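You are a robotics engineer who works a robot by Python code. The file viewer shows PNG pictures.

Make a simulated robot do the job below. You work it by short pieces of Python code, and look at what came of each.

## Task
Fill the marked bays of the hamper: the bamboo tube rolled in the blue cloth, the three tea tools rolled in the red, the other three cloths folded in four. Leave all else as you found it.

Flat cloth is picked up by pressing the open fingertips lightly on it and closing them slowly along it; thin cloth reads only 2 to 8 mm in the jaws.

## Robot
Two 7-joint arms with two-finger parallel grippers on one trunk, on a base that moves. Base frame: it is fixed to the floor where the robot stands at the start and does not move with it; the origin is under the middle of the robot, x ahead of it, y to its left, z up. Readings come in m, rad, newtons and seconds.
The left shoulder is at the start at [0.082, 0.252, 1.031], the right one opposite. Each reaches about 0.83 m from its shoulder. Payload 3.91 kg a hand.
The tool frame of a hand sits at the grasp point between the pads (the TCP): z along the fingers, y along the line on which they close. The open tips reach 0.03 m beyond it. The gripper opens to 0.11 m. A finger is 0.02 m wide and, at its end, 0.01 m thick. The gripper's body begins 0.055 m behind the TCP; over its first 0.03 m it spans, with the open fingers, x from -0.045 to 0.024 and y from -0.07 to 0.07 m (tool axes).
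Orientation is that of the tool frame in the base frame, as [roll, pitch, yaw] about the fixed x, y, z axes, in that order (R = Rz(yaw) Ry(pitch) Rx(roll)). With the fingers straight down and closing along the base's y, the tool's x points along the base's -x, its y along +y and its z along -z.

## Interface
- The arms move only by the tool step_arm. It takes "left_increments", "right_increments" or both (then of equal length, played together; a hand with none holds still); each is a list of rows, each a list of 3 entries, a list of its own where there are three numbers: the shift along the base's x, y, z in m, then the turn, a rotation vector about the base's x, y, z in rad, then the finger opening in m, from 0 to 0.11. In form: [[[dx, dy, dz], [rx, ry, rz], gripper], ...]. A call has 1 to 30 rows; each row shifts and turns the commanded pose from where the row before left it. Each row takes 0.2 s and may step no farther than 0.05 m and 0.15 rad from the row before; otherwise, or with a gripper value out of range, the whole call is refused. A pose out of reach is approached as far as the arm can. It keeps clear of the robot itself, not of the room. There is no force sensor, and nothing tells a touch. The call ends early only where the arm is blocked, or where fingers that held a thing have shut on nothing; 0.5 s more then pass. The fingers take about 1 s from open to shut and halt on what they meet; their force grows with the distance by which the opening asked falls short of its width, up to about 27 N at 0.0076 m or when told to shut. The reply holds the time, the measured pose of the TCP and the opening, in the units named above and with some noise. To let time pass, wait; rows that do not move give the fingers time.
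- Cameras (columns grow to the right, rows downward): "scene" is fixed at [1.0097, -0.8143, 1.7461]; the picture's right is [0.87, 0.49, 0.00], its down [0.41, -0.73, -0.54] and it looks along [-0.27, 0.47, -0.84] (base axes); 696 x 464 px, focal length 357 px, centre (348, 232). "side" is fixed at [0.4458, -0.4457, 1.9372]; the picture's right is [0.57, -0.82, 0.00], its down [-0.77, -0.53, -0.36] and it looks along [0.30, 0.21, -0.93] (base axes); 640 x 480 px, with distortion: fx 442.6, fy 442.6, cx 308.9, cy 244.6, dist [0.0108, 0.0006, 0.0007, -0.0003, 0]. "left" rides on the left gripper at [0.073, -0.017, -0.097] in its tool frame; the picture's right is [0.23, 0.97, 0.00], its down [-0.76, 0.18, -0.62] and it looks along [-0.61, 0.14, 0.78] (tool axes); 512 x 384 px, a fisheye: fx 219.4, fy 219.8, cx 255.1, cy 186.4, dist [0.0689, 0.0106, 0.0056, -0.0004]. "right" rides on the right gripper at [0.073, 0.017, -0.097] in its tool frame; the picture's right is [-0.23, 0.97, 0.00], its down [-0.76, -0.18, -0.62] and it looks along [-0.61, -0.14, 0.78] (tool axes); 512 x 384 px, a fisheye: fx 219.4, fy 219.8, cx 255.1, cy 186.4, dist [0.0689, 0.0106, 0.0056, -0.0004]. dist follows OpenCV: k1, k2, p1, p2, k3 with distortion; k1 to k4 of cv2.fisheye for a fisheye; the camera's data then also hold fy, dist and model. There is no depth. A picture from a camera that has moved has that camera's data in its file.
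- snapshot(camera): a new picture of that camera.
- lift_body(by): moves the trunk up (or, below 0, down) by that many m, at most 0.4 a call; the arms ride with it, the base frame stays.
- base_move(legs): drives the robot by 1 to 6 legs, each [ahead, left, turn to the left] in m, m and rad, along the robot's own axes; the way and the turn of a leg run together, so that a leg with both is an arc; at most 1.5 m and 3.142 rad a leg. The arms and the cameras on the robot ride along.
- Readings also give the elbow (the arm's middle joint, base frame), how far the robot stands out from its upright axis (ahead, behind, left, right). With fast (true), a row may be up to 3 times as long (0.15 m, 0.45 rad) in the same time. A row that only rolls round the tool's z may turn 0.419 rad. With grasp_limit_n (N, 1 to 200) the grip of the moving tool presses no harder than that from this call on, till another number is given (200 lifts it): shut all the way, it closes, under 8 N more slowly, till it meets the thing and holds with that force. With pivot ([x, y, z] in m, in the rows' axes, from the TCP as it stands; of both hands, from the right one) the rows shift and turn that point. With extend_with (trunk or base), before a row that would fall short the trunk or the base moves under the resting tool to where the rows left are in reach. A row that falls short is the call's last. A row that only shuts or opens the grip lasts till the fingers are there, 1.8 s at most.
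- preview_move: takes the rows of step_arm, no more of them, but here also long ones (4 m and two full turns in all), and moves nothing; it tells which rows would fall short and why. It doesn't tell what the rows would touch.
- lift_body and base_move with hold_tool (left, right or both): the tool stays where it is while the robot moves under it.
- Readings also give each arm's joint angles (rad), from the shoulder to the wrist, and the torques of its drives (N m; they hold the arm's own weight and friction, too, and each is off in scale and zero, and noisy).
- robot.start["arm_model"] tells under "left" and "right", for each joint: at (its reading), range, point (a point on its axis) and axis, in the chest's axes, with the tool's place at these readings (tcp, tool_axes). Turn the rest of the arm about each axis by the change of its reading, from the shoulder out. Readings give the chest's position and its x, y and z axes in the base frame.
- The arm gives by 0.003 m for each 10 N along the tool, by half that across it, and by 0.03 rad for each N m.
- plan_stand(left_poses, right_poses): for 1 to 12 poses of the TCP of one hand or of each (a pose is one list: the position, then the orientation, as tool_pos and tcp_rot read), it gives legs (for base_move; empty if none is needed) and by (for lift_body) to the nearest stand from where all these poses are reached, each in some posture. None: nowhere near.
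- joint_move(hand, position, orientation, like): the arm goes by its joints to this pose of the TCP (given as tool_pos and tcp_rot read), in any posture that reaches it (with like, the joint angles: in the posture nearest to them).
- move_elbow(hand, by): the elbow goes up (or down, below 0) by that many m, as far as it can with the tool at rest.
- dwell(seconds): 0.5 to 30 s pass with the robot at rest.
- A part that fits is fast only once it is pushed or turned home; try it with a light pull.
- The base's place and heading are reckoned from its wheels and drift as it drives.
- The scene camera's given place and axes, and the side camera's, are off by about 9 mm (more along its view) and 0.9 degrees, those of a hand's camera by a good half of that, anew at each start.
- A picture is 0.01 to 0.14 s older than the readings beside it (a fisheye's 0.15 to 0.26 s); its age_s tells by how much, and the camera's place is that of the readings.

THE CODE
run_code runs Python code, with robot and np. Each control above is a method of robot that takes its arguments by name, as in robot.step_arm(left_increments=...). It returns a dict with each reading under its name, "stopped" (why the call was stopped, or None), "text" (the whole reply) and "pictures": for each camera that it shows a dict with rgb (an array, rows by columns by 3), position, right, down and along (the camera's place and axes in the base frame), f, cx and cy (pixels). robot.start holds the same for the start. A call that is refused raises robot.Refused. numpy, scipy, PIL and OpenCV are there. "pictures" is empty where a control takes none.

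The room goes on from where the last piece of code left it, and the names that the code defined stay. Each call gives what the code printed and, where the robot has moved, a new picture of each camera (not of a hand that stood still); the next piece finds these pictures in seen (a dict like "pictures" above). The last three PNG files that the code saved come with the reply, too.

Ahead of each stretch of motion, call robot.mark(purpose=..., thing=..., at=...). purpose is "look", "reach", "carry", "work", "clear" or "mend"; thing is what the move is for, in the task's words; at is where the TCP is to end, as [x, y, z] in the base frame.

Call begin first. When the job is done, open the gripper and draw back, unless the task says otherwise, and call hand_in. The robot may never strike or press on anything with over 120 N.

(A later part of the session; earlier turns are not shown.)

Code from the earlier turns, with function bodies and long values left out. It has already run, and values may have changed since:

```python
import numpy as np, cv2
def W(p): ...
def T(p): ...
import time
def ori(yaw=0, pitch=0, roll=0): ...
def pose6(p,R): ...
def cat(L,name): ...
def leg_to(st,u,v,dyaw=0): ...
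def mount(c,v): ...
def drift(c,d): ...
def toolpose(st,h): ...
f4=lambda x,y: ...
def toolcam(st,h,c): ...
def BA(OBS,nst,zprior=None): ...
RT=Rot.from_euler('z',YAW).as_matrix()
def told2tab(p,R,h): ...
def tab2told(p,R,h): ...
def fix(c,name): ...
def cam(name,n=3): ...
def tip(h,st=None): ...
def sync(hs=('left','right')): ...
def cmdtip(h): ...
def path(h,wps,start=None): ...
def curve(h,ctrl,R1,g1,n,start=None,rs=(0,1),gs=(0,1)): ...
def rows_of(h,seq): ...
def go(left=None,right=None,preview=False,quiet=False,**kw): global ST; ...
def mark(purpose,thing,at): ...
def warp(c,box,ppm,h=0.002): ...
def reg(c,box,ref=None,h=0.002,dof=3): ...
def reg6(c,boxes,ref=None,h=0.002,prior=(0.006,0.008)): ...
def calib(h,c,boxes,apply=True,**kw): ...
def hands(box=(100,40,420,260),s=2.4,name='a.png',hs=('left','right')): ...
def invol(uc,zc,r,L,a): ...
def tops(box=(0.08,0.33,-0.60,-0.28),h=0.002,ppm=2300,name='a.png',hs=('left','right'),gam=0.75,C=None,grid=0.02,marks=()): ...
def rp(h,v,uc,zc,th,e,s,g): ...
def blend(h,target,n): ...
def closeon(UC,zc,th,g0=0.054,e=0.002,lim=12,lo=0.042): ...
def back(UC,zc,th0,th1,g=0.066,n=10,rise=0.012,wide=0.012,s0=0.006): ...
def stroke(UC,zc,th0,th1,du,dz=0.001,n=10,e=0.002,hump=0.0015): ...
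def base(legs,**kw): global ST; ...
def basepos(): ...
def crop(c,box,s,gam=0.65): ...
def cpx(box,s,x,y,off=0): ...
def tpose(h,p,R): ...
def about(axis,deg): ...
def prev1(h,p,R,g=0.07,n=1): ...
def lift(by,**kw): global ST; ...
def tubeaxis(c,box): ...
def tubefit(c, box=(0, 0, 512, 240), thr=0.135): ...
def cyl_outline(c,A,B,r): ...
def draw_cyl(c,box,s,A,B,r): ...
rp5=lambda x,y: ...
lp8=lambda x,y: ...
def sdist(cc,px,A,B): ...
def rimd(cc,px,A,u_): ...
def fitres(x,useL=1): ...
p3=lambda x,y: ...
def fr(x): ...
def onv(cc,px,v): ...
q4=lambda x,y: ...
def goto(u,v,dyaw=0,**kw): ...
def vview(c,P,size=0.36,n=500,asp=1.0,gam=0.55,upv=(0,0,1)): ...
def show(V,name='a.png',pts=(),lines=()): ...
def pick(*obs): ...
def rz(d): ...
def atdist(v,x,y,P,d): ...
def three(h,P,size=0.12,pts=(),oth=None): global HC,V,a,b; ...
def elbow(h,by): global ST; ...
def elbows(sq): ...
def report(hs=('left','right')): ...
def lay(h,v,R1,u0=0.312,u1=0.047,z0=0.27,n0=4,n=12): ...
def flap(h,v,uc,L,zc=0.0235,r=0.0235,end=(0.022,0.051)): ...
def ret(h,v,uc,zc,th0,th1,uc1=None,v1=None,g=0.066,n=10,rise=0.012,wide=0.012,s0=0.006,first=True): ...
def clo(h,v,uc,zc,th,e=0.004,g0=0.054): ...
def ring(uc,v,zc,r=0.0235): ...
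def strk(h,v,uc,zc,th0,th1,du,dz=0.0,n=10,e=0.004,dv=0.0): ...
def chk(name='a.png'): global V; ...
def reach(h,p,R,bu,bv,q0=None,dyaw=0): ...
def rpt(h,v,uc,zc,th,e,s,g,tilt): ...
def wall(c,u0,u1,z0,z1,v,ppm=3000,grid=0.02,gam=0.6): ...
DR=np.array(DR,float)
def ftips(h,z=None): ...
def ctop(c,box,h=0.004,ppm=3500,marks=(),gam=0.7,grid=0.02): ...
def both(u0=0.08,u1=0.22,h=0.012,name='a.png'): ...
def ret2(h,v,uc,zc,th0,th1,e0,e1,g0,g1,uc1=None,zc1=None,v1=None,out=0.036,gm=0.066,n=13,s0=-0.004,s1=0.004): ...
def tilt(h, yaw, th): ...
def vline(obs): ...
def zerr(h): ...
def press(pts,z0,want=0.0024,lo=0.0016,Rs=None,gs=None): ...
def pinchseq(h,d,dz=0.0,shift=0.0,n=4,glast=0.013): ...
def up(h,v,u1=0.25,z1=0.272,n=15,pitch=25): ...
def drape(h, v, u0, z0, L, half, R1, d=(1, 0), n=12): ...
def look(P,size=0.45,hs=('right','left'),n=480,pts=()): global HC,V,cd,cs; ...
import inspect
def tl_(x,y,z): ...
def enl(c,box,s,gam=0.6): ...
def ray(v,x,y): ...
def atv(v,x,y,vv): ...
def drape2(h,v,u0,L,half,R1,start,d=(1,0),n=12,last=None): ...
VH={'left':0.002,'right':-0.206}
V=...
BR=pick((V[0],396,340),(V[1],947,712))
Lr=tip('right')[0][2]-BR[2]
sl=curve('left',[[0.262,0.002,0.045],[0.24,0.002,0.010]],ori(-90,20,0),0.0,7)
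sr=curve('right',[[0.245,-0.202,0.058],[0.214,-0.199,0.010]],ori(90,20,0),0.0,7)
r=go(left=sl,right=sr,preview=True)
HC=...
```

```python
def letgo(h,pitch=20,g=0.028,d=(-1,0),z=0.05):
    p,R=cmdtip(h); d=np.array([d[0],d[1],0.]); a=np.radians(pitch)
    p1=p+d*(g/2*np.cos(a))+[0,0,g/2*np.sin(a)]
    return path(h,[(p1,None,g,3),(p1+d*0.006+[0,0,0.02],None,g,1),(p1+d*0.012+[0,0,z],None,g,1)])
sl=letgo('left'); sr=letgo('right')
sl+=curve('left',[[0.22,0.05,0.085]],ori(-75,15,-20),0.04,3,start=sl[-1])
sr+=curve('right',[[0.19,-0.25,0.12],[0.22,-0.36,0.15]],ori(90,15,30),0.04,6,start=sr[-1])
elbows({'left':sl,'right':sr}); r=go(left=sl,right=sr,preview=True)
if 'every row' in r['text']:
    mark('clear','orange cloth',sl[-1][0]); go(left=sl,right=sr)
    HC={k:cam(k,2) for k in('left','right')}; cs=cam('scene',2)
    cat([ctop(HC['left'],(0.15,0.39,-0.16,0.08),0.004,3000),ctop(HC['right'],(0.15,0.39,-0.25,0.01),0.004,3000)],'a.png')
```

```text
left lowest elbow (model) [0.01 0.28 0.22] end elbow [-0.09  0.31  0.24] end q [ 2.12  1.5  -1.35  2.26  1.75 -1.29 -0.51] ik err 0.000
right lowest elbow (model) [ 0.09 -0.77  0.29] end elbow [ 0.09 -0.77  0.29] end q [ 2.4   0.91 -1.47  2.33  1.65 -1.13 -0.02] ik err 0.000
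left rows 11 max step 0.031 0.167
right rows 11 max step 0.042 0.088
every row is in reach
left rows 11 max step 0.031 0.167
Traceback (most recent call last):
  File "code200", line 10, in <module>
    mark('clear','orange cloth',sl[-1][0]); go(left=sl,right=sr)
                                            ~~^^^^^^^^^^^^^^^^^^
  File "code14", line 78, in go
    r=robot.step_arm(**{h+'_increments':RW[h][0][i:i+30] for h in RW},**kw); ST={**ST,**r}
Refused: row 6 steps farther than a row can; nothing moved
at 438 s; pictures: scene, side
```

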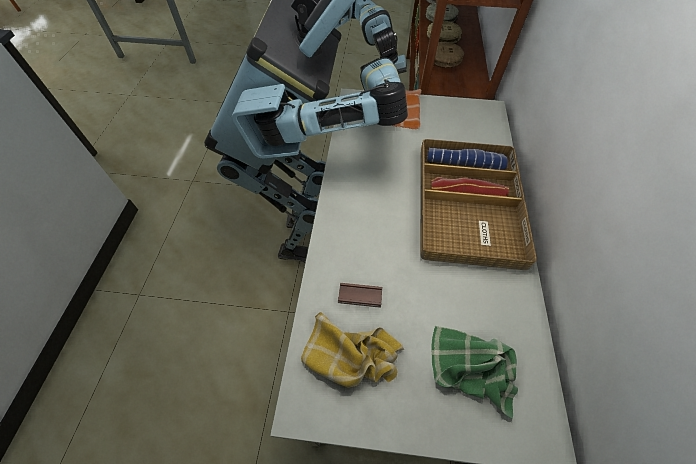

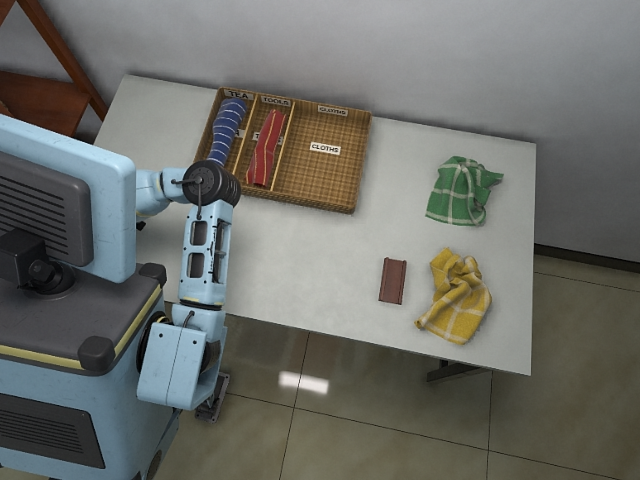

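```python
sl=letgo('left'); sr=letgo('right')
sl+=curve('left',[[0.22,0.05,0.085]],ori(-75,15,-20),0.04,5,start=sl[-1])
sr+=curve('right',[[0.19,-0.25,0.12],[0.22,-0.36,0.15]],ori(90,15,30),0.04,6,start=sr[-1])
mark('clear','orange cloth',sl[-1][0]); go(left=sl,right=sr)
HC={k:cam(k,2) for k in('left','right')}; cs=cam('scene',2)
cat([ctop(HC['left'],(0.15,0.39,-0.16,0.08),0.004,3000),ctop(HC['right'],(0.15,0.39,-0.25,0.01),0.004,3000)],'a.png')
```

```text
clock 441.0 wall 4
left tip [0.2192 0.0513 0.0844] err [-0.8  1.3 -0.6] rot [ 0.2 -0.1  0.1] open 0.0409 q [ 2.12  1.51 -1.35  2.26  1.74 -1.28 -0.51] tau [8.64, 1.08, 8.37, -0.15, -0.09, 0.29] elbow [-0.09  0.31  0.24]
right tip [ 0.2201 -0.3599  0.1511] err [0.1 0.1 1.1] rot [ 0.3 -0.1  0.1] open 0.0407 q [ 2.39  0.91 -1.47  2.33  1.65 -1.13 -0.02] tau [12.65, -1.15, 7.16, -2.15, -0.19, 0.35] elbow [ 0.09 -0.77  0.29]
at 441 s; pictures: scene, right, left, side, a.png
```

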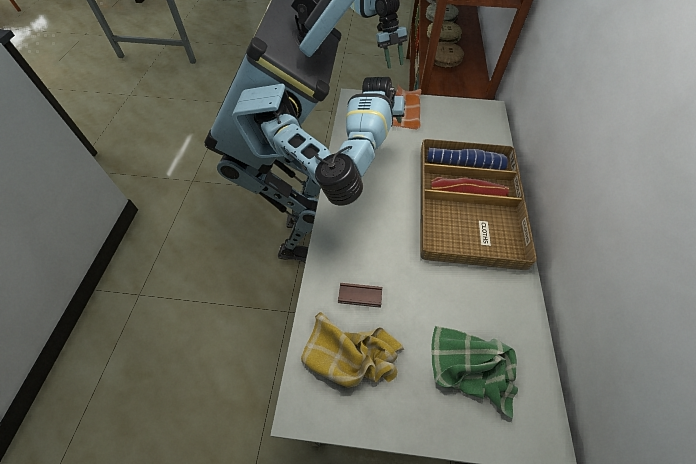

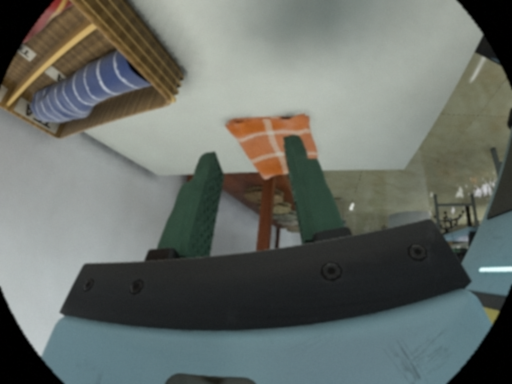

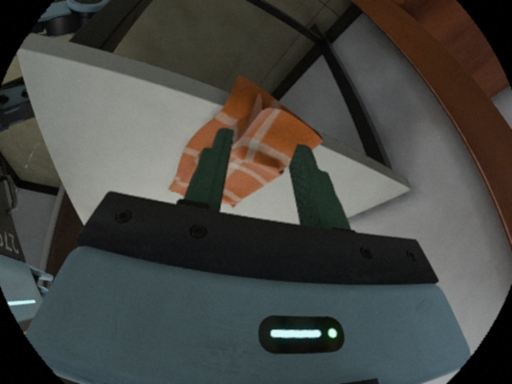

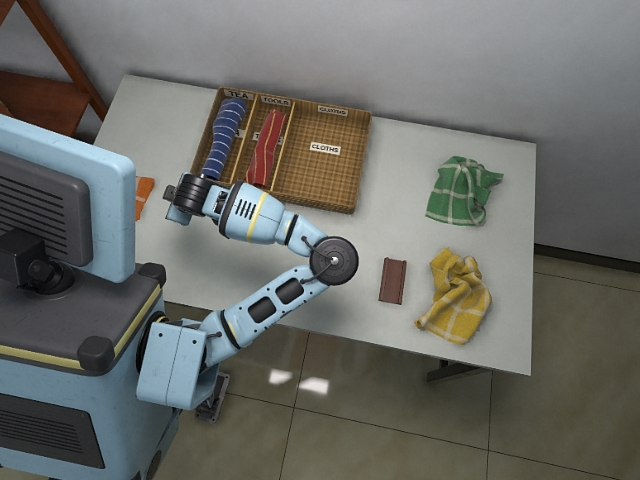

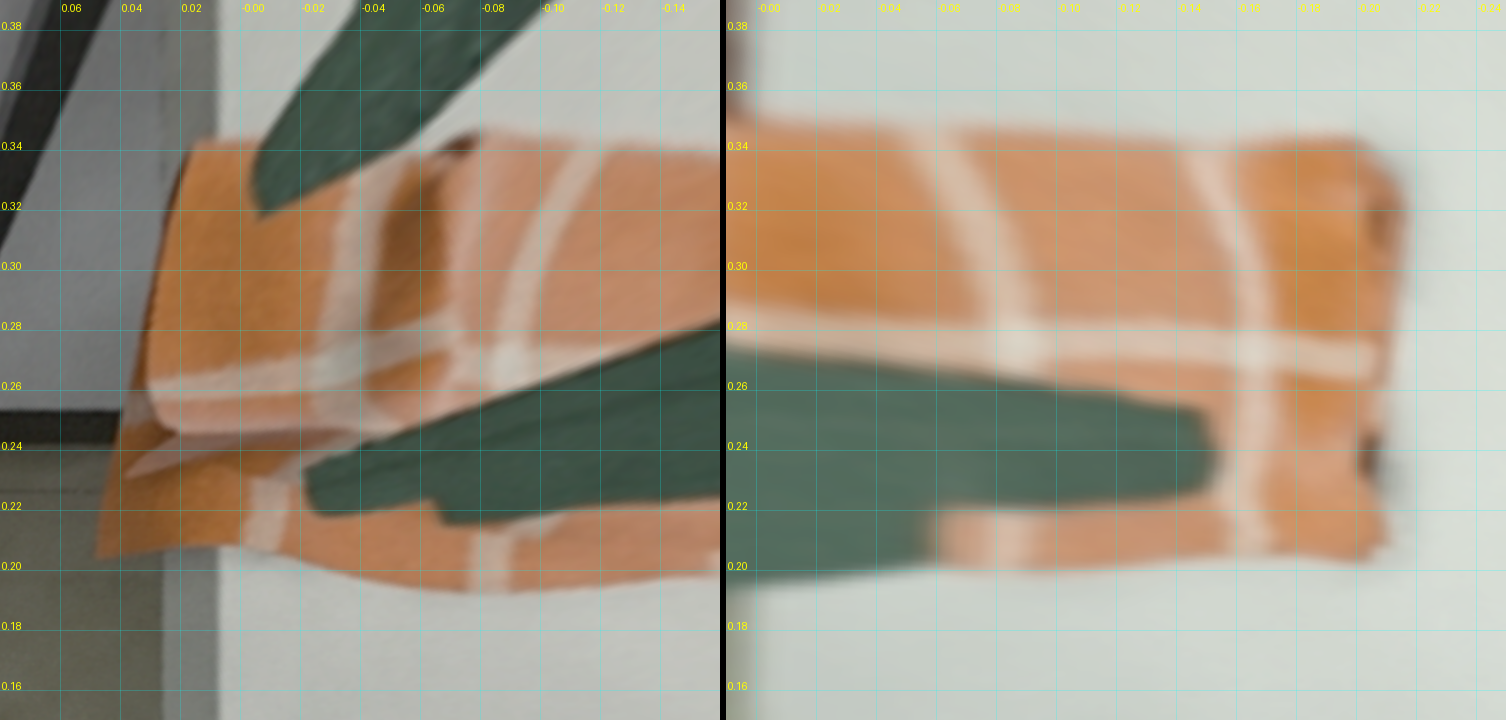

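```python
HC={k:cam(k,5) for k in('left','right')}
V=[vview(HC['left'],[0.265,-0.01,0.0],0.2,900,0.8,gam=0.6),vview(HC['right'],[0.27,-0.14,0.0],0.2,600,1.2,gam=0.7)]
show(V,'a.png'); print(T(np.array(HC['left']['position'])))
```

```text
[0.14839555 0.15040193 0.17336324]
at 441 s; pictures: a.png
```

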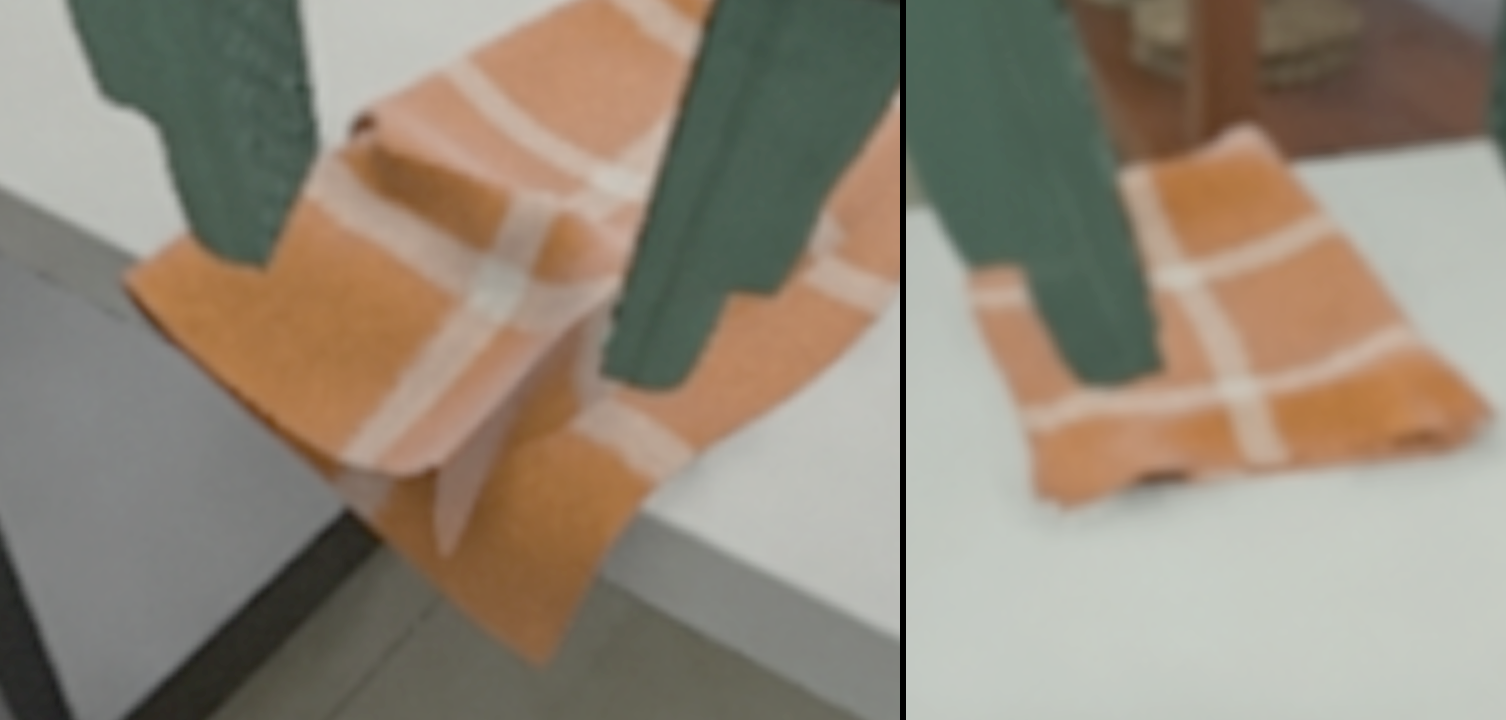

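```python
Rg=rz(20)@ori(0,0,-90); pre=np.array([0.284,0.012,-0.002])-Rg[:,2]*0.05
sl=curve('left',[[0.22,0.11,0.06],pre+[-0.015,0.03,0.0],pre],Rg,0.04,14)
elbows({'left':sl}); r=go(left=sl,preview=True); print(pre, robot.start['arm_model']['left']['range'])
```

```text
left lowest elbow (model) [-0.11  0.28  0.09] end elbow [-0.11  0.28  0.09] end q [ 0.59  1.16 -0.31  1.6   2.85 -1.09 -0.31] ik err 0.000
left rows 14 max step 0.015 0.142
every row is in reach
[ 0.26689899  0.05898463 -0.002     ] [[-1.15192, 2.96706], [-0.40143, 2.56563], [-2.56563, 2.56563], [0.03491, 2.51327], [-2.86234, 2.86234], [-2.00713, 2.00713], [-3.00197, 3.00197]]
at 441 s; pictures: scene, side
```

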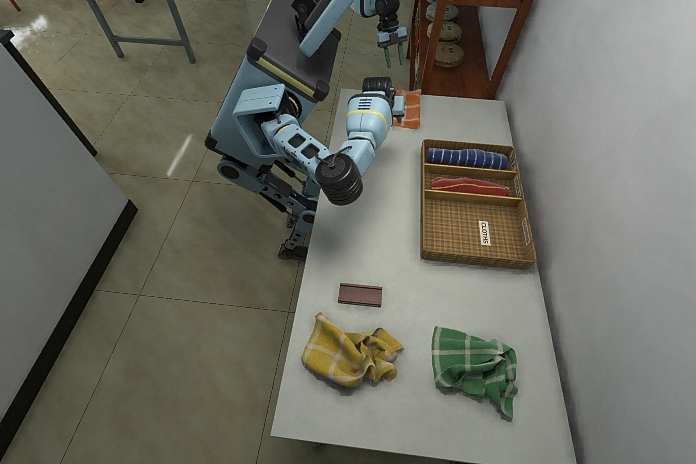

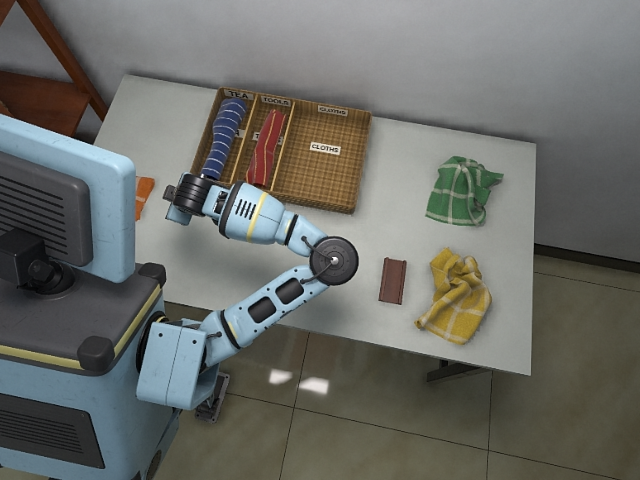

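```python
Rg=rz(20)@ori(0,0,-82); pre=np.array([0.284,0.014,-0.003])-Rg[:,2]*0.045
sl=curve('left',[[0.22,0.11,0.06],pre+[-0.015,0.03,0.0],pre],Rg,0.04,14)
elbows({'left':sl}); r=go(left=sl,preview=True); HC1=HC
if 'every row' in r['text']:
    mark('reach','orange cloth',[0.284,0.014,-0.003]); go(left=sl)
    HC={k:cam(k,3) for k in('left',)}
    V=[vview(HC['left'],[0.275,0.02,0.0],0.16,800,0.8,gam=0.6),vview(HC1['left'],[0.275,0.01,0.0],0.18,700,0.9,gam=0.6)]
    show(V,'a.png',lines=[[[0.15,0.003,0],[0.4,0.003,0]]])
```

```text
left lowest elbow (model) [-0.1   0.3   0.14] end elbow [-0.1   0.3   0.14] end q [ 0.66  1.3  -0.42  1.68  2.85 -0.98 -0.27] ik err 0.000
left rows 14 max step 0.014 0.137
every row is in reach
clock 444.6 wall 2
left tip [0.2682 0.0564 0.0032] err [-0.5  0.6 -0.1] rot [-0.   0.3 -0.2] open 0.0409 q [ 0.67  1.3  -0.43  1.68  2.86 -0.99 -0.27] tau [9.16, 15.08, 8.43, 2.25, 0.59, -0.42] elbow [-0.1   0.3   0.14]
at 445 s; pictures: scene, left, side, a.png
```

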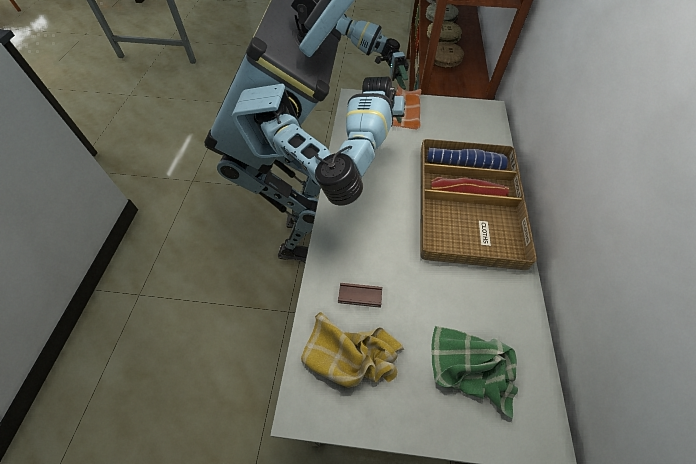

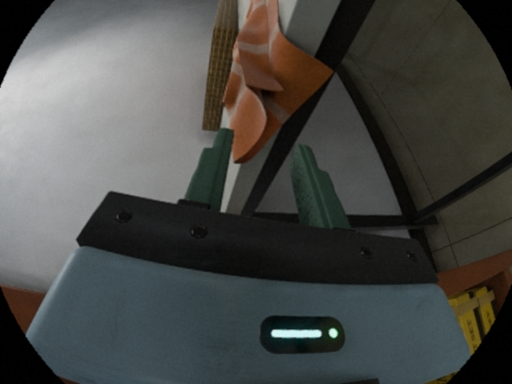

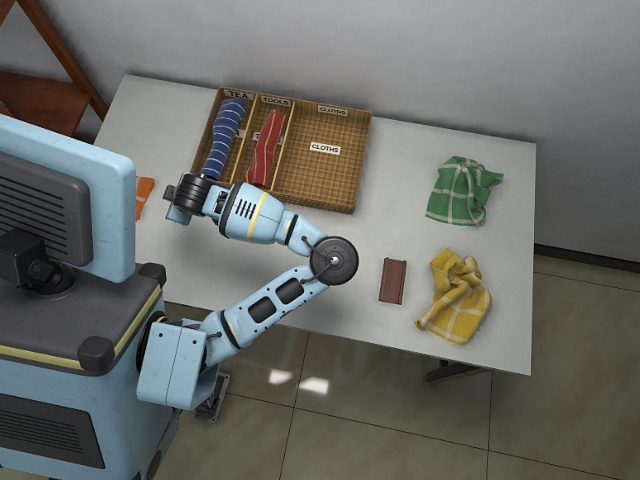

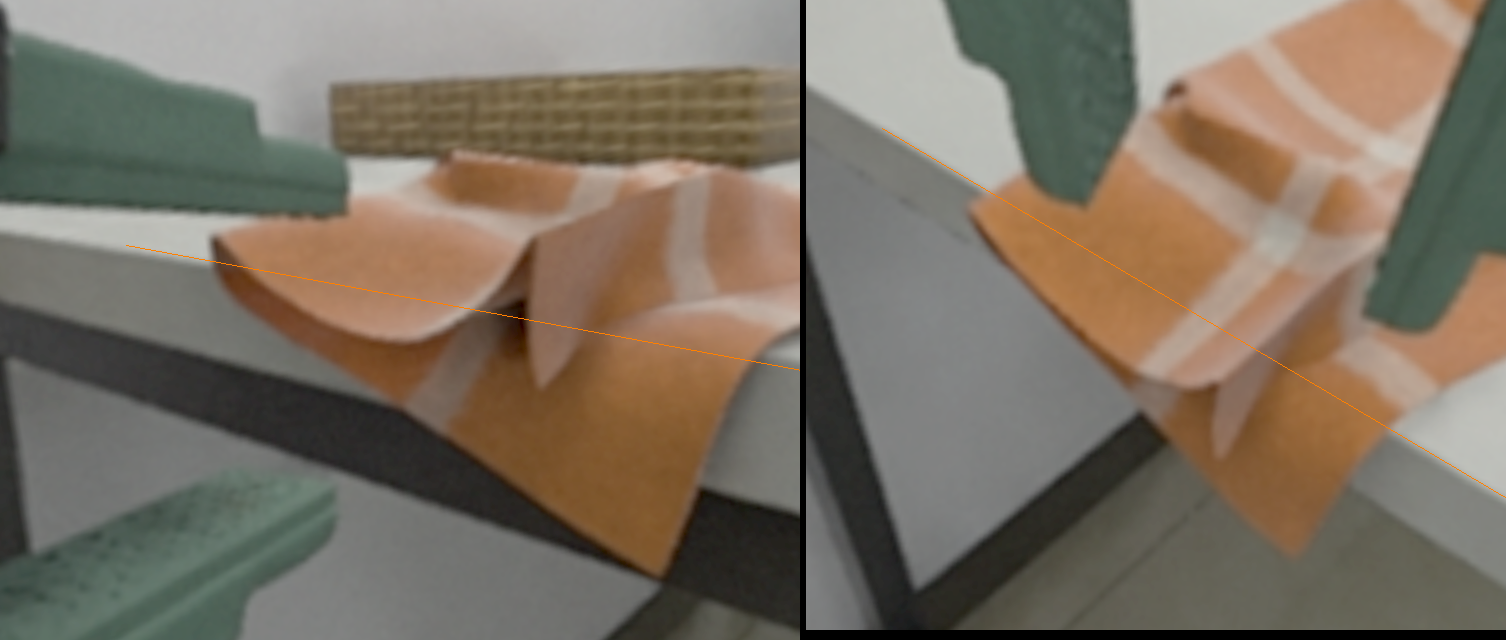

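```python
a1=pick((V[0],213,238),(V[1],972,205))   # fold end
a2=pick((V[0],430,338),(V[1],1148,373))  # top layer at white line
a3=pick((V[0],425,420),(V[1],1145,415))  # lower layer at white line
a4=pick((V[0],662,578),(V[1],1297,557))  # lower corner
a5=pick((V[0],541,390),(V[1],1222,459))  # top corner
a6=pick((V[0],533,236),(V[1],1222,382))  # pleat apex
# table edge check
for x,y in[(100,247),(790,366)]:
    o,d=ray(V[0],x,y); print('edge @z=0',(o-d*o[2]/d[2]).round(3))
for x,y in[(850,115),(1490,490)]:
    o,d=ray(V[1],x,y); print('edge @z=0',(o-d*o[2]/d[2]).round(3))
```

```text
[0.3348 0.0194 0.0105] [0.0003 0.0003]
[ 0.2623  0.0263 -0.0003] [0.0003 0.0003]
[ 0.2637  0.026  -0.0169] [0.0004 0.0004]
[ 0.2147  0.0251 -0.0322] [0.0006 0.0006]
[ 0.2331  0.0337 -0.0024] [0.0003 0.0003]
[0.2346 0.0343 0.0223] [0.0002 0.0002]
edge @z=0 [0.403 0.01  0.   ]
edge @z=0 [0.205 0.002 0.   ]
edge @z=0 [0.415 0.005 0.   ]
edge @z=0 [0.184 0.003 0.   ]
at 445 s; pictures: none, as the robot has not moved
```

```python
sl=path('left',[([0.279,0.028,-0.003],None,0.04,2),([0.2855,0.0105,-0.003],None,0.04,2)])
go(left=sl)
c_=cam('left',2); V=[vview(c_,[0.28,0.015,0.0],0.12,700,0.8,gam=0.6)]
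if np.abs(tip('left')[0]-cmdtip('left')[0]).max()<0.002:
    go(left=path('left',[([0.2855,0.0105,0.0],None,0.02,2),([0.2855,0.0105,0.003],None,0.0,2),(None,None,0.0,2)]))
c_=cam('left',2); V+=[vview(c_,[0.28,0.015,0.0],0.12,700,0.8,gam=0.6)]; show(V,'a.png')
```

```text
clock 445.8 wall 1
left tip [ 0.2858  0.011  -0.0024] err [0.3 0.5 0.6] rot [ 0.   0.2 -0.2] open 0.0409 q [ 0.7   1.13 -0.35  1.72  2.59 -0.93 -0.07] tau [9.52, 14.24, 8.49, 3.7, 0.73, -0.12] elbow [-0.09  0.28  0.09]
clock 447.1 wall 3
left tip [0.2848 0.0111 0.0024] err [-0.7  0.6 -0.6] rot [ 0.2  0.1 -0.2] open 0.0024 q [ 0.66  1.09 -0.27  1.74  2.53 -0.95 -0.01] tau [9.07, 14.41, 8.13, 3.5, 0.67, -0.06] elbow [-0.1   0.27  0.08]
at 447 s; pictures: scene, left, side, a.png
```

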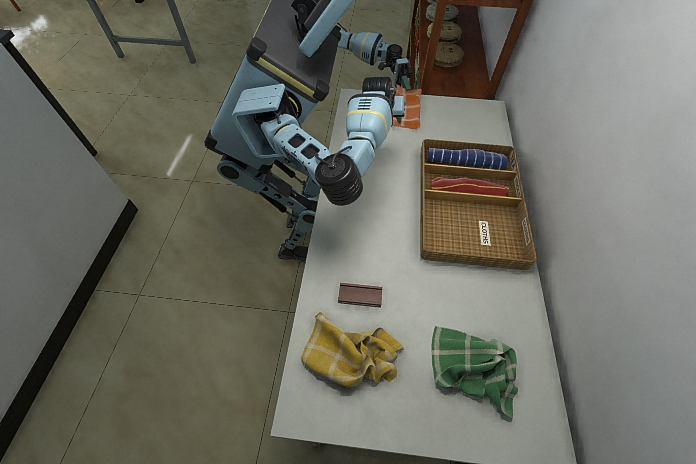

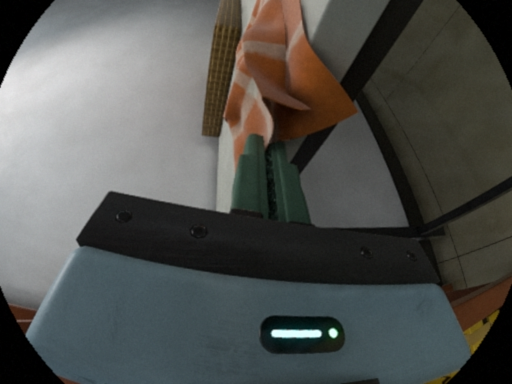

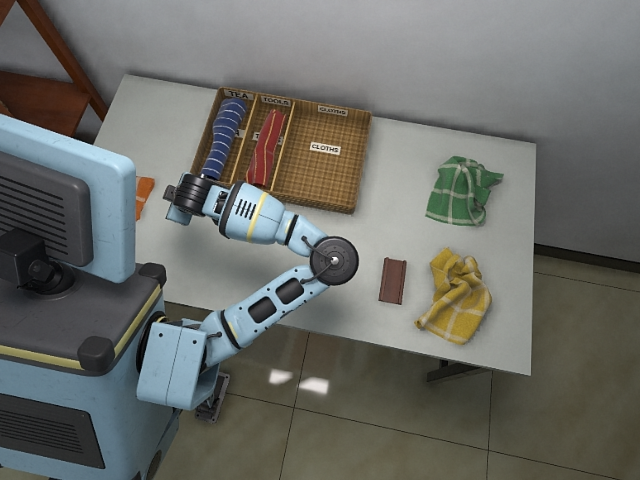

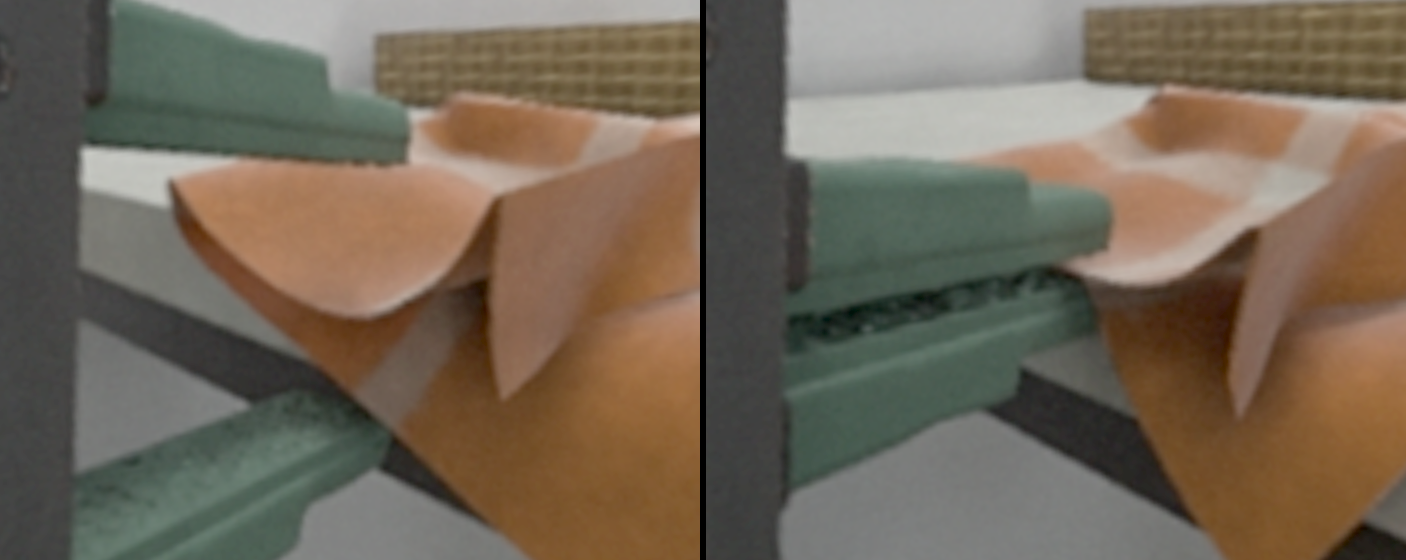

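```python
Rh=ori(0,20,0)
sl=curve('left',[[0.285,0.005,0.06],[0.28,-0.05,0.2],[0.27,-0.025,0.325]],Rh,0.0,18,rs=(0.05,1))
elbows({'left':sl}); r=go(left=sl,preview=True)
q0=np.array([2.0,0.6,-1.0,1.8,1.0,-1.5,0.8])
for bu_,bv_ in[(-0.21,-0.98),(-0.21,-1.02)]:
  for p_,R_ in[([0.435,-0.74,0.33],ori(0,20,0)),([0.435,-0.74,0.26],ori(0,20,0)),([0.435,-0.615,0.12],ori(0,20,10)),([0.435,-0.73,0.015],ori(0,20,15))]:
    q,e,el=reach('left',p_,R_,bu_,bv_,q0); print(bv_,p_,q.round(2),'%.3f'%e,el.round(2))
```

```text
left lowest elbow (model) [-0.1   0.28  0.08] end elbow [0.08 0.2  0.35] end q [ 2.61  0.81 -1.18  1.82  1.77 -2.    1.06] ik err 0.000
left rows 18 max step 0.026 0.084
every row is in reach
-0.98 [0.435, -0.74, 0.33] [ 2.49  0.47 -1.1   1.13  1.34 -1.98  0.61] 0.000 [ 0.16 -0.6   0.34]
-0.98 [0.435, -0.74, 0.26] [ 2.31  0.55 -1.05  1.34  1.29 -1.93  0.69] 0.000 [ 0.16 -0.58  0.29]
-0.98 [0.435, -0.615, 0.12] [ 2.03  0.85 -1.08  1.55  1.11 -1.76  0.54] 0.000 [ 0.11 -0.5   0.21]
-0.98 [0.435, -0.73, 0.015] [ 1.9   0.62 -1.24  1.6   0.92 -1.73  0.81] 0.000 [ 0.15 -0.56  0.17]
-1.02 [0.435, -0.74, 0.33] [ 2.49  0.54 -1.09  1.12  1.33 -1.98  0.53] 0.000 [ 0.15 -0.62  0.34]
-1.02 [0.435, -0.74, 0.26] [ 2.31  0.63 -1.04  1.33  1.3  -1.93  0.62] 0.000 [ 0.15 -0.59  0.29]
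-1.02 [0.435, -0.615, 0.12] [ 2.02  0.9  -1.06  1.51  1.12 -1.73  0.44] 0.000 [ 0.1  -0.52  0.21]
-1.02 [0.435, -0.73, 0.015] [ 1.88  0.71 -1.21  1.62  0.93 -1.69  0.74] 0.000 [ 0.14 -0.57  0.17]
at 447 s; pictures: scene, side
```

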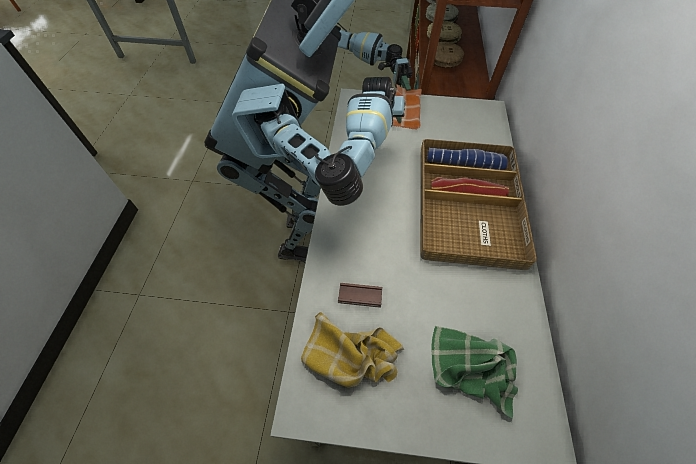

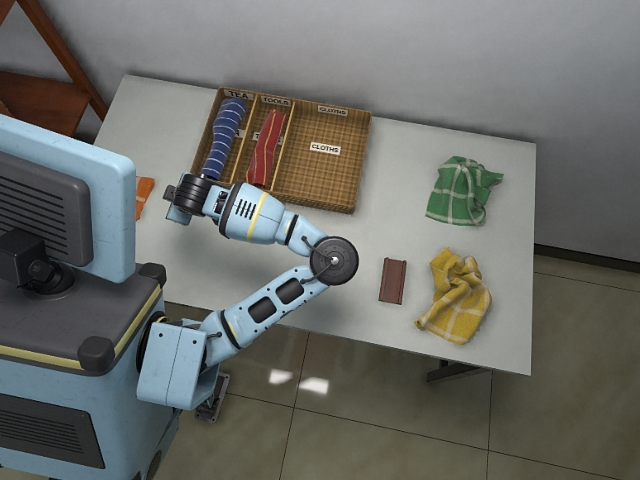

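```python
Rh=ori(0,22,-12)
sl=curve('left',[[0.285,0.005,0.06],[0.275,-0.05,0.2],[0.26,-0.02,0.32]],Rh,0.0,18,rs=(0.05,1))
mark('carry','orange cloth',[0.435,-0.73,0.015]); go(left=sl)
time.sleep(1.5)
cs=cam('scene',2); HC={k:cam(k,2) for k in('left','right')}
P=[0.25,-0.02,0.19]
V=[vview(HC['right'],P,0.3,480,1.3),vview(cs,P,0.3,480,1.3,gam=0.7),vview(HC['left'],P,0.25,480,1.3)]
show(V,'a.png')
```

```text
clock 451.1 wall 10
left tip [ 0.2596 -0.0202  0.3205] err [-0.4 -0.2  0.5] rot [-0.1  0.2  0.1] open 0.0024 q [ 2.44  0.91 -0.95  1.9   1.79 -1.93  1.12] tau [13.84, -1.13, 6.98, -2.07, -0.27, 0.12] elbow [0.07 0.23 0.31]
at 453 s; pictures: scene, left, side, a.png
```

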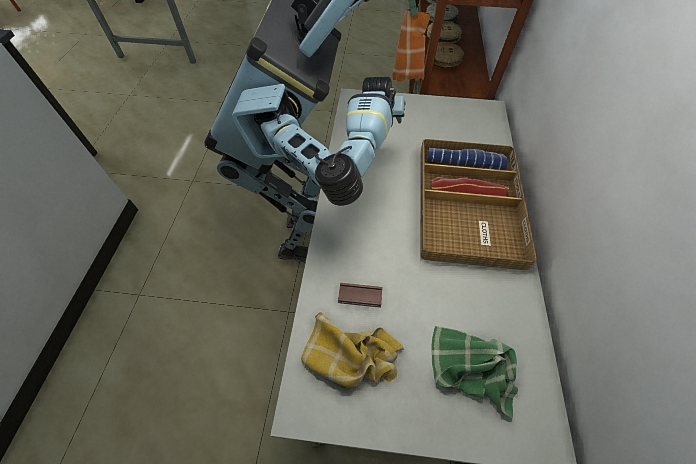

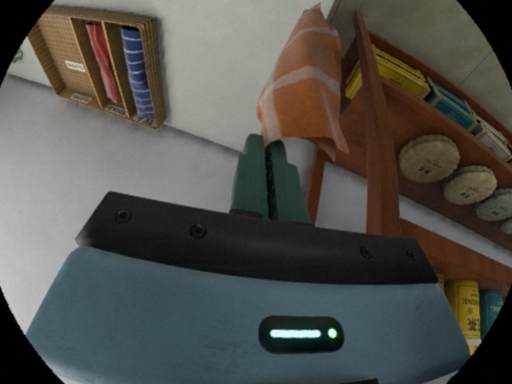

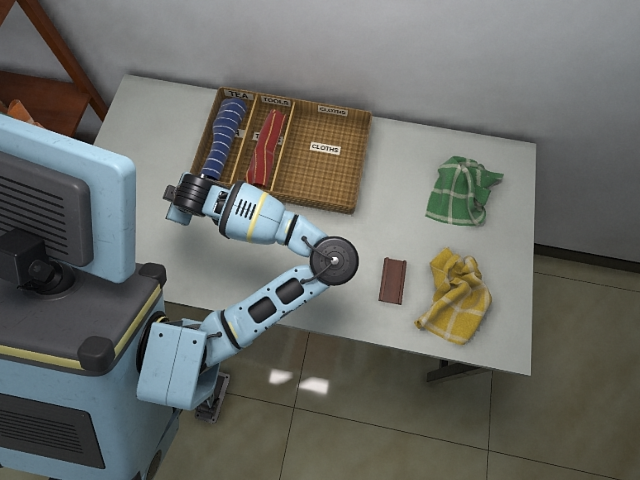

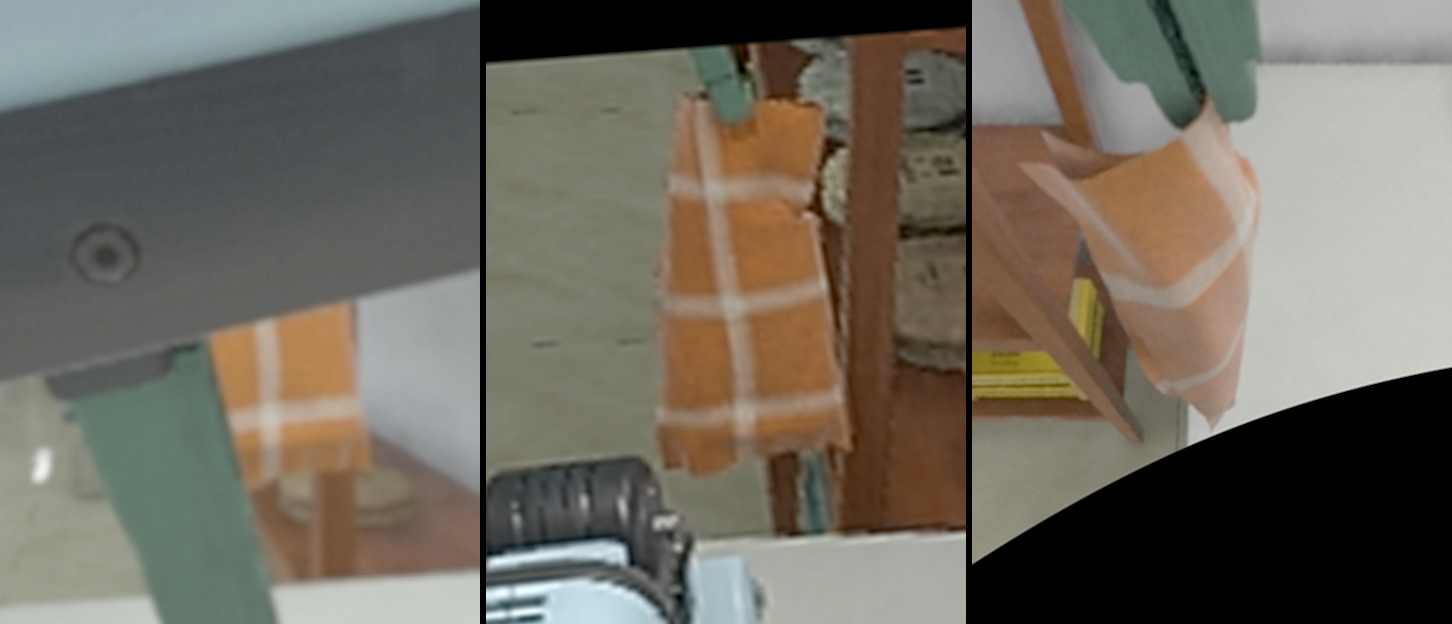

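```python
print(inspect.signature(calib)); print(basepos())
mark('carry','orange cloth',[0.435,-0.73,0.015]); goto(-0.212,-1.0)
time.sleep(1.5)
print(basepos()); report()
cs=cam('scene',3); cd=cam('side',3); HC={k:cam(k,2) for k in('left','right')}
pl=tip('left')[0]; P=pl-[0,0,0.13]
V=[vview(cs,P,0.3,480,1.3,gam=0.7),vview(cd,P,0.3,480,1.3,gam=0.7,upv=(1,0,0)),vview(HC['left'],P,0.25,480,1.3)]
show(V,'a.png',pts=[pl])
```

```text
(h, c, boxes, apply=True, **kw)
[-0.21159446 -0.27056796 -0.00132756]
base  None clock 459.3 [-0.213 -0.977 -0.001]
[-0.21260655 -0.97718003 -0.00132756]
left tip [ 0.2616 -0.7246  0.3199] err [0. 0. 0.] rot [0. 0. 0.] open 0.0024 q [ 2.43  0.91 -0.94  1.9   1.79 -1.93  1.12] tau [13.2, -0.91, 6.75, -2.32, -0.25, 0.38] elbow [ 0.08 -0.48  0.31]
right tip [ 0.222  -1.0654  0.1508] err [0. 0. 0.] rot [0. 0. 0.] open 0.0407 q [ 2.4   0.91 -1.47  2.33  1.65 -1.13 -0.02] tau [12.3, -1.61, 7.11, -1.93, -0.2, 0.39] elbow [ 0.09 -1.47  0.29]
at 460 s; pictures: scene, right, left, side, a.png
```

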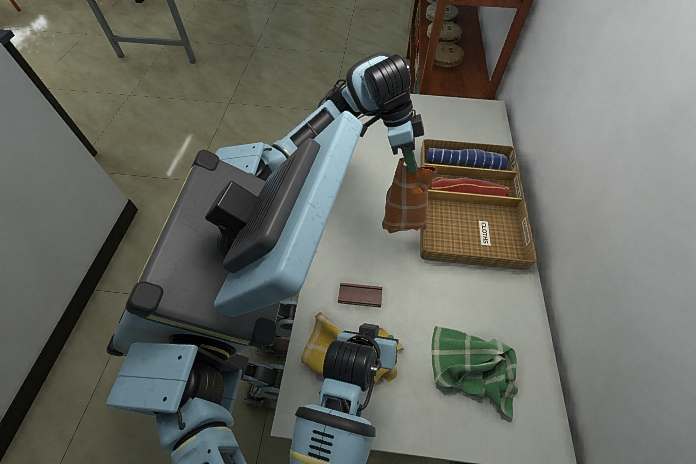

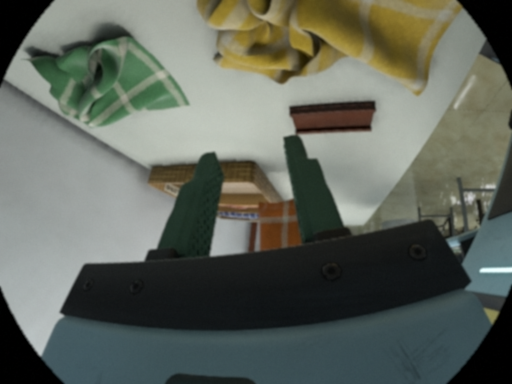

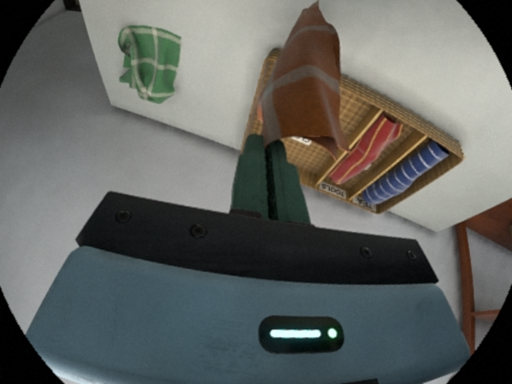

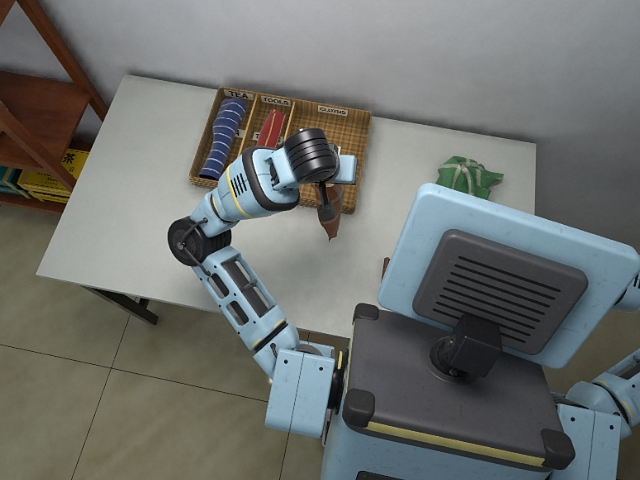

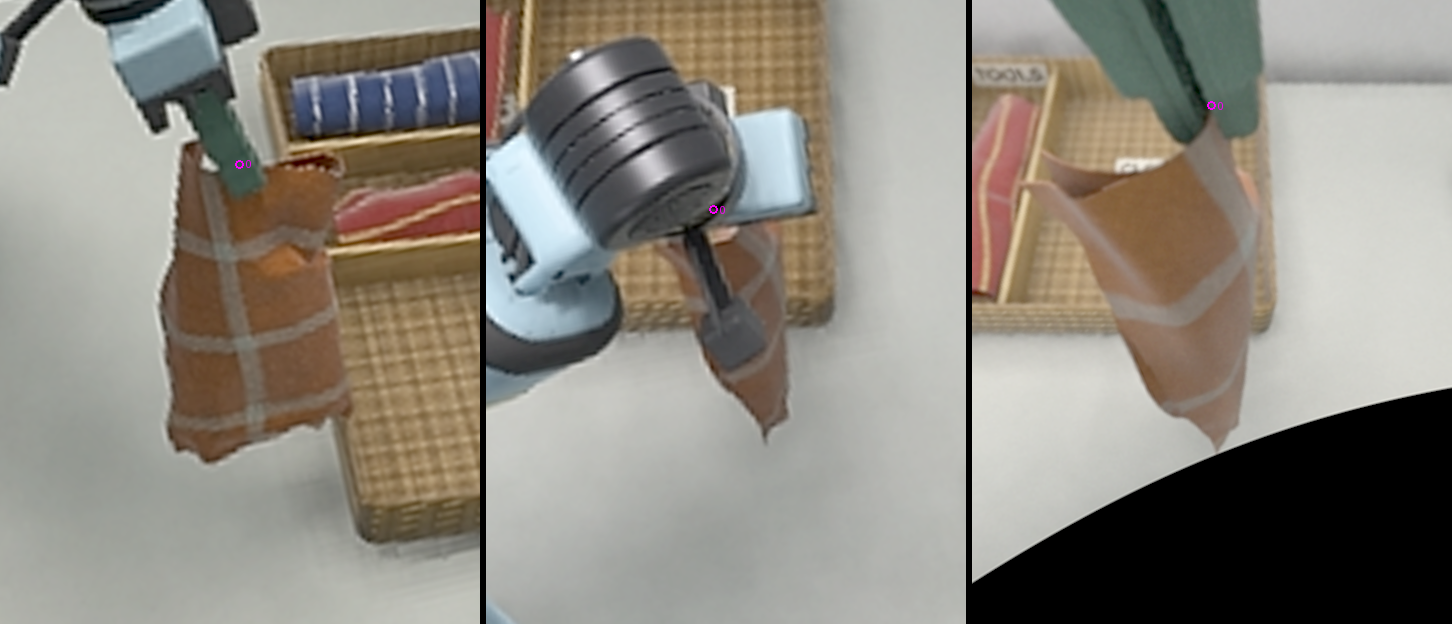

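```python
box=(0.02,0.62,-1.24,-0.74)
cat([ctop(HC['right'],box,0.006,1000,grid=0.05),ctop(HC['left'],box,0.006,1000,grid=0.05),ctop(cs,box,0.006,1000,grid=0.05)],'a.png')
for h in('right','left'):
    try: print(h,calib(h,HC[h],[(0.36,0.52,-1.10,-0.96)],apply=False))
    except Exception as e: print(h,e)
```

```text
right reg [ 0.0023 -0.0203 -0.0035  0.0004 -0.0015  0.0039] rms 0.82 5340 -> OFF [ 0.0039 -0.0186  0.0008]
right [ 0.00229252 -0.02030137 -0.00349228  0.00038021 -0.00147303  0.00385484]
left reg [ 0.0086 -0.0164 -0.0022 -0.0045  0.0041  0.0024] rms 0.45 5600 -> OFF [ 0.0052 -0.0176 -0.0036]
left [ 0.00863029 -0.01641008 -0.00217634 -0.00450829  0.00407147  0.00242254]
at 460 s; pictures: a.png
```

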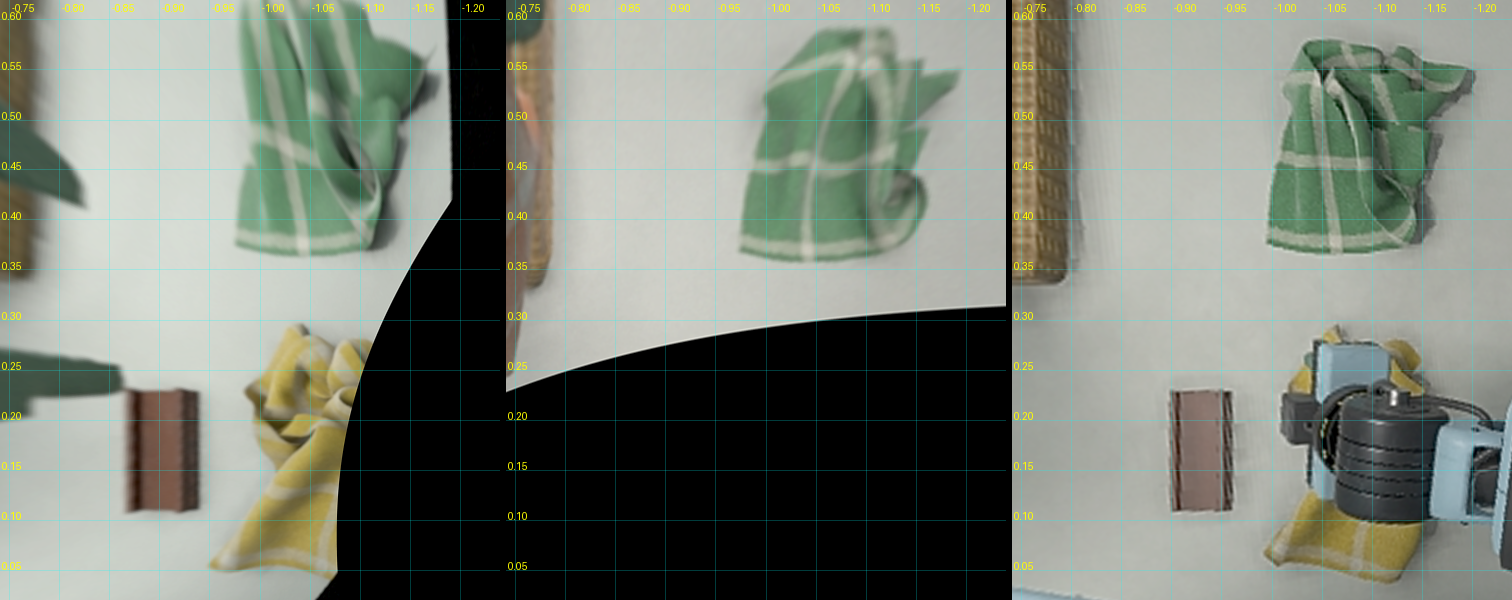

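```python
DR[:2]+=(RT@[0.003,-0.020,0])[:2]
HC={k:cam(k,2) for k in('left','right')}; cs=cam('scene',3); cd=cam('side',3)
for h in('right','left'): calib(h,HC[h],[(0.36,0.52,-1.10,-0.96)],apply=False)
pl=tip('left')[0]; print(pl,basepos()); P=pl-[0,0,0.2]
V=[vview(cs,P,0.22,500,1.3,gam=0.7),vview(cd,P,0.22,500,1.3,gam=0.7,upv=(1,0,0)),vview(HC['right'],P,0.22,500,1.3)]
show(V,'a.png',pts=[pl,pl-[0,0,0.25]])
```

```text
right reg [-0.0043 -0.004   0.0001  0.0014 -0.0014  0.0036] rms 0.80 5317 -> OFF [-0.0026 -0.0023  0.0045]
left reg [ 0.0046 -0.0026 -0.0015  0.0043  0.0031  0.0078] rms 0.44 5600 -> OFF [ 0.0013 -0.0023 -0.0029]
[ 0.26464679 -0.74455721  0.31987643] [-0.20960655 -0.99718003 -0.00132756]
at 460 s; pictures: a.png
```

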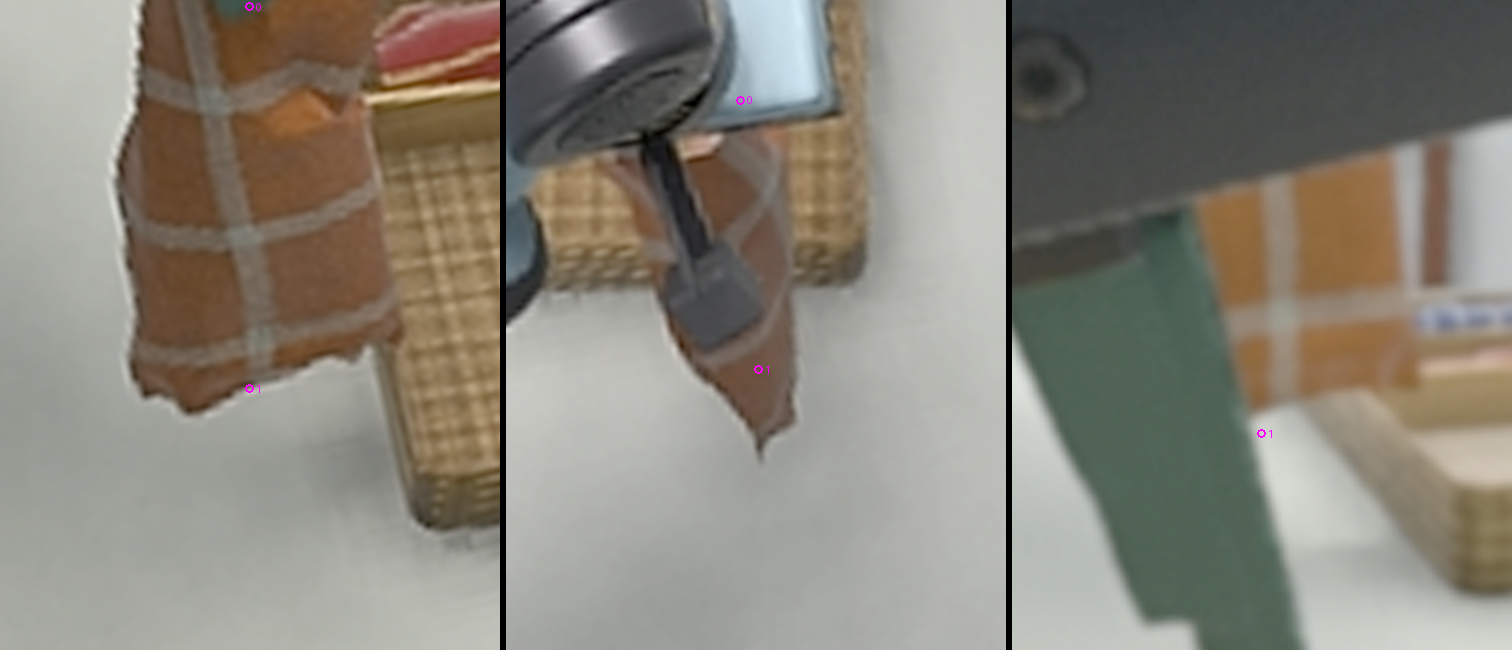

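```python
DR[:2]+=(RT@[0.0,-0.002,0])[:2]
b1=pick((V[0],140,396),(V[1],761,464))
b2=pick((V[0],400,343),(V[2],1418,388))
b3=pick((V[0],263,380),(V[2],1287,406))
b4=pick((V[0],192,414),(V[1],795,420))
b5=pick((V[0],258,343),(V[2],1282,318))
b6=pick((V[0],136,352),(V[1],705,360))
```

```text
[ 0.2147 -0.7461  0.0777] [0.0006 0.0006]
[ 0.3363 -0.7424  0.0872] [0.0021 0.0021]
[ 0.2723 -0.7512  0.0843] [0.0025 0.0025]
[ 0.2358 -0.7611  0.0796] [0.0003 0.0003]
[ 0.2683 -0.7596  0.1256] [0.0022 0.0022]
[ 0.2306 -0.7323  0.1139] [0.0207 0.0207]
at 460 s; pictures: none, as the robot has not moved
```

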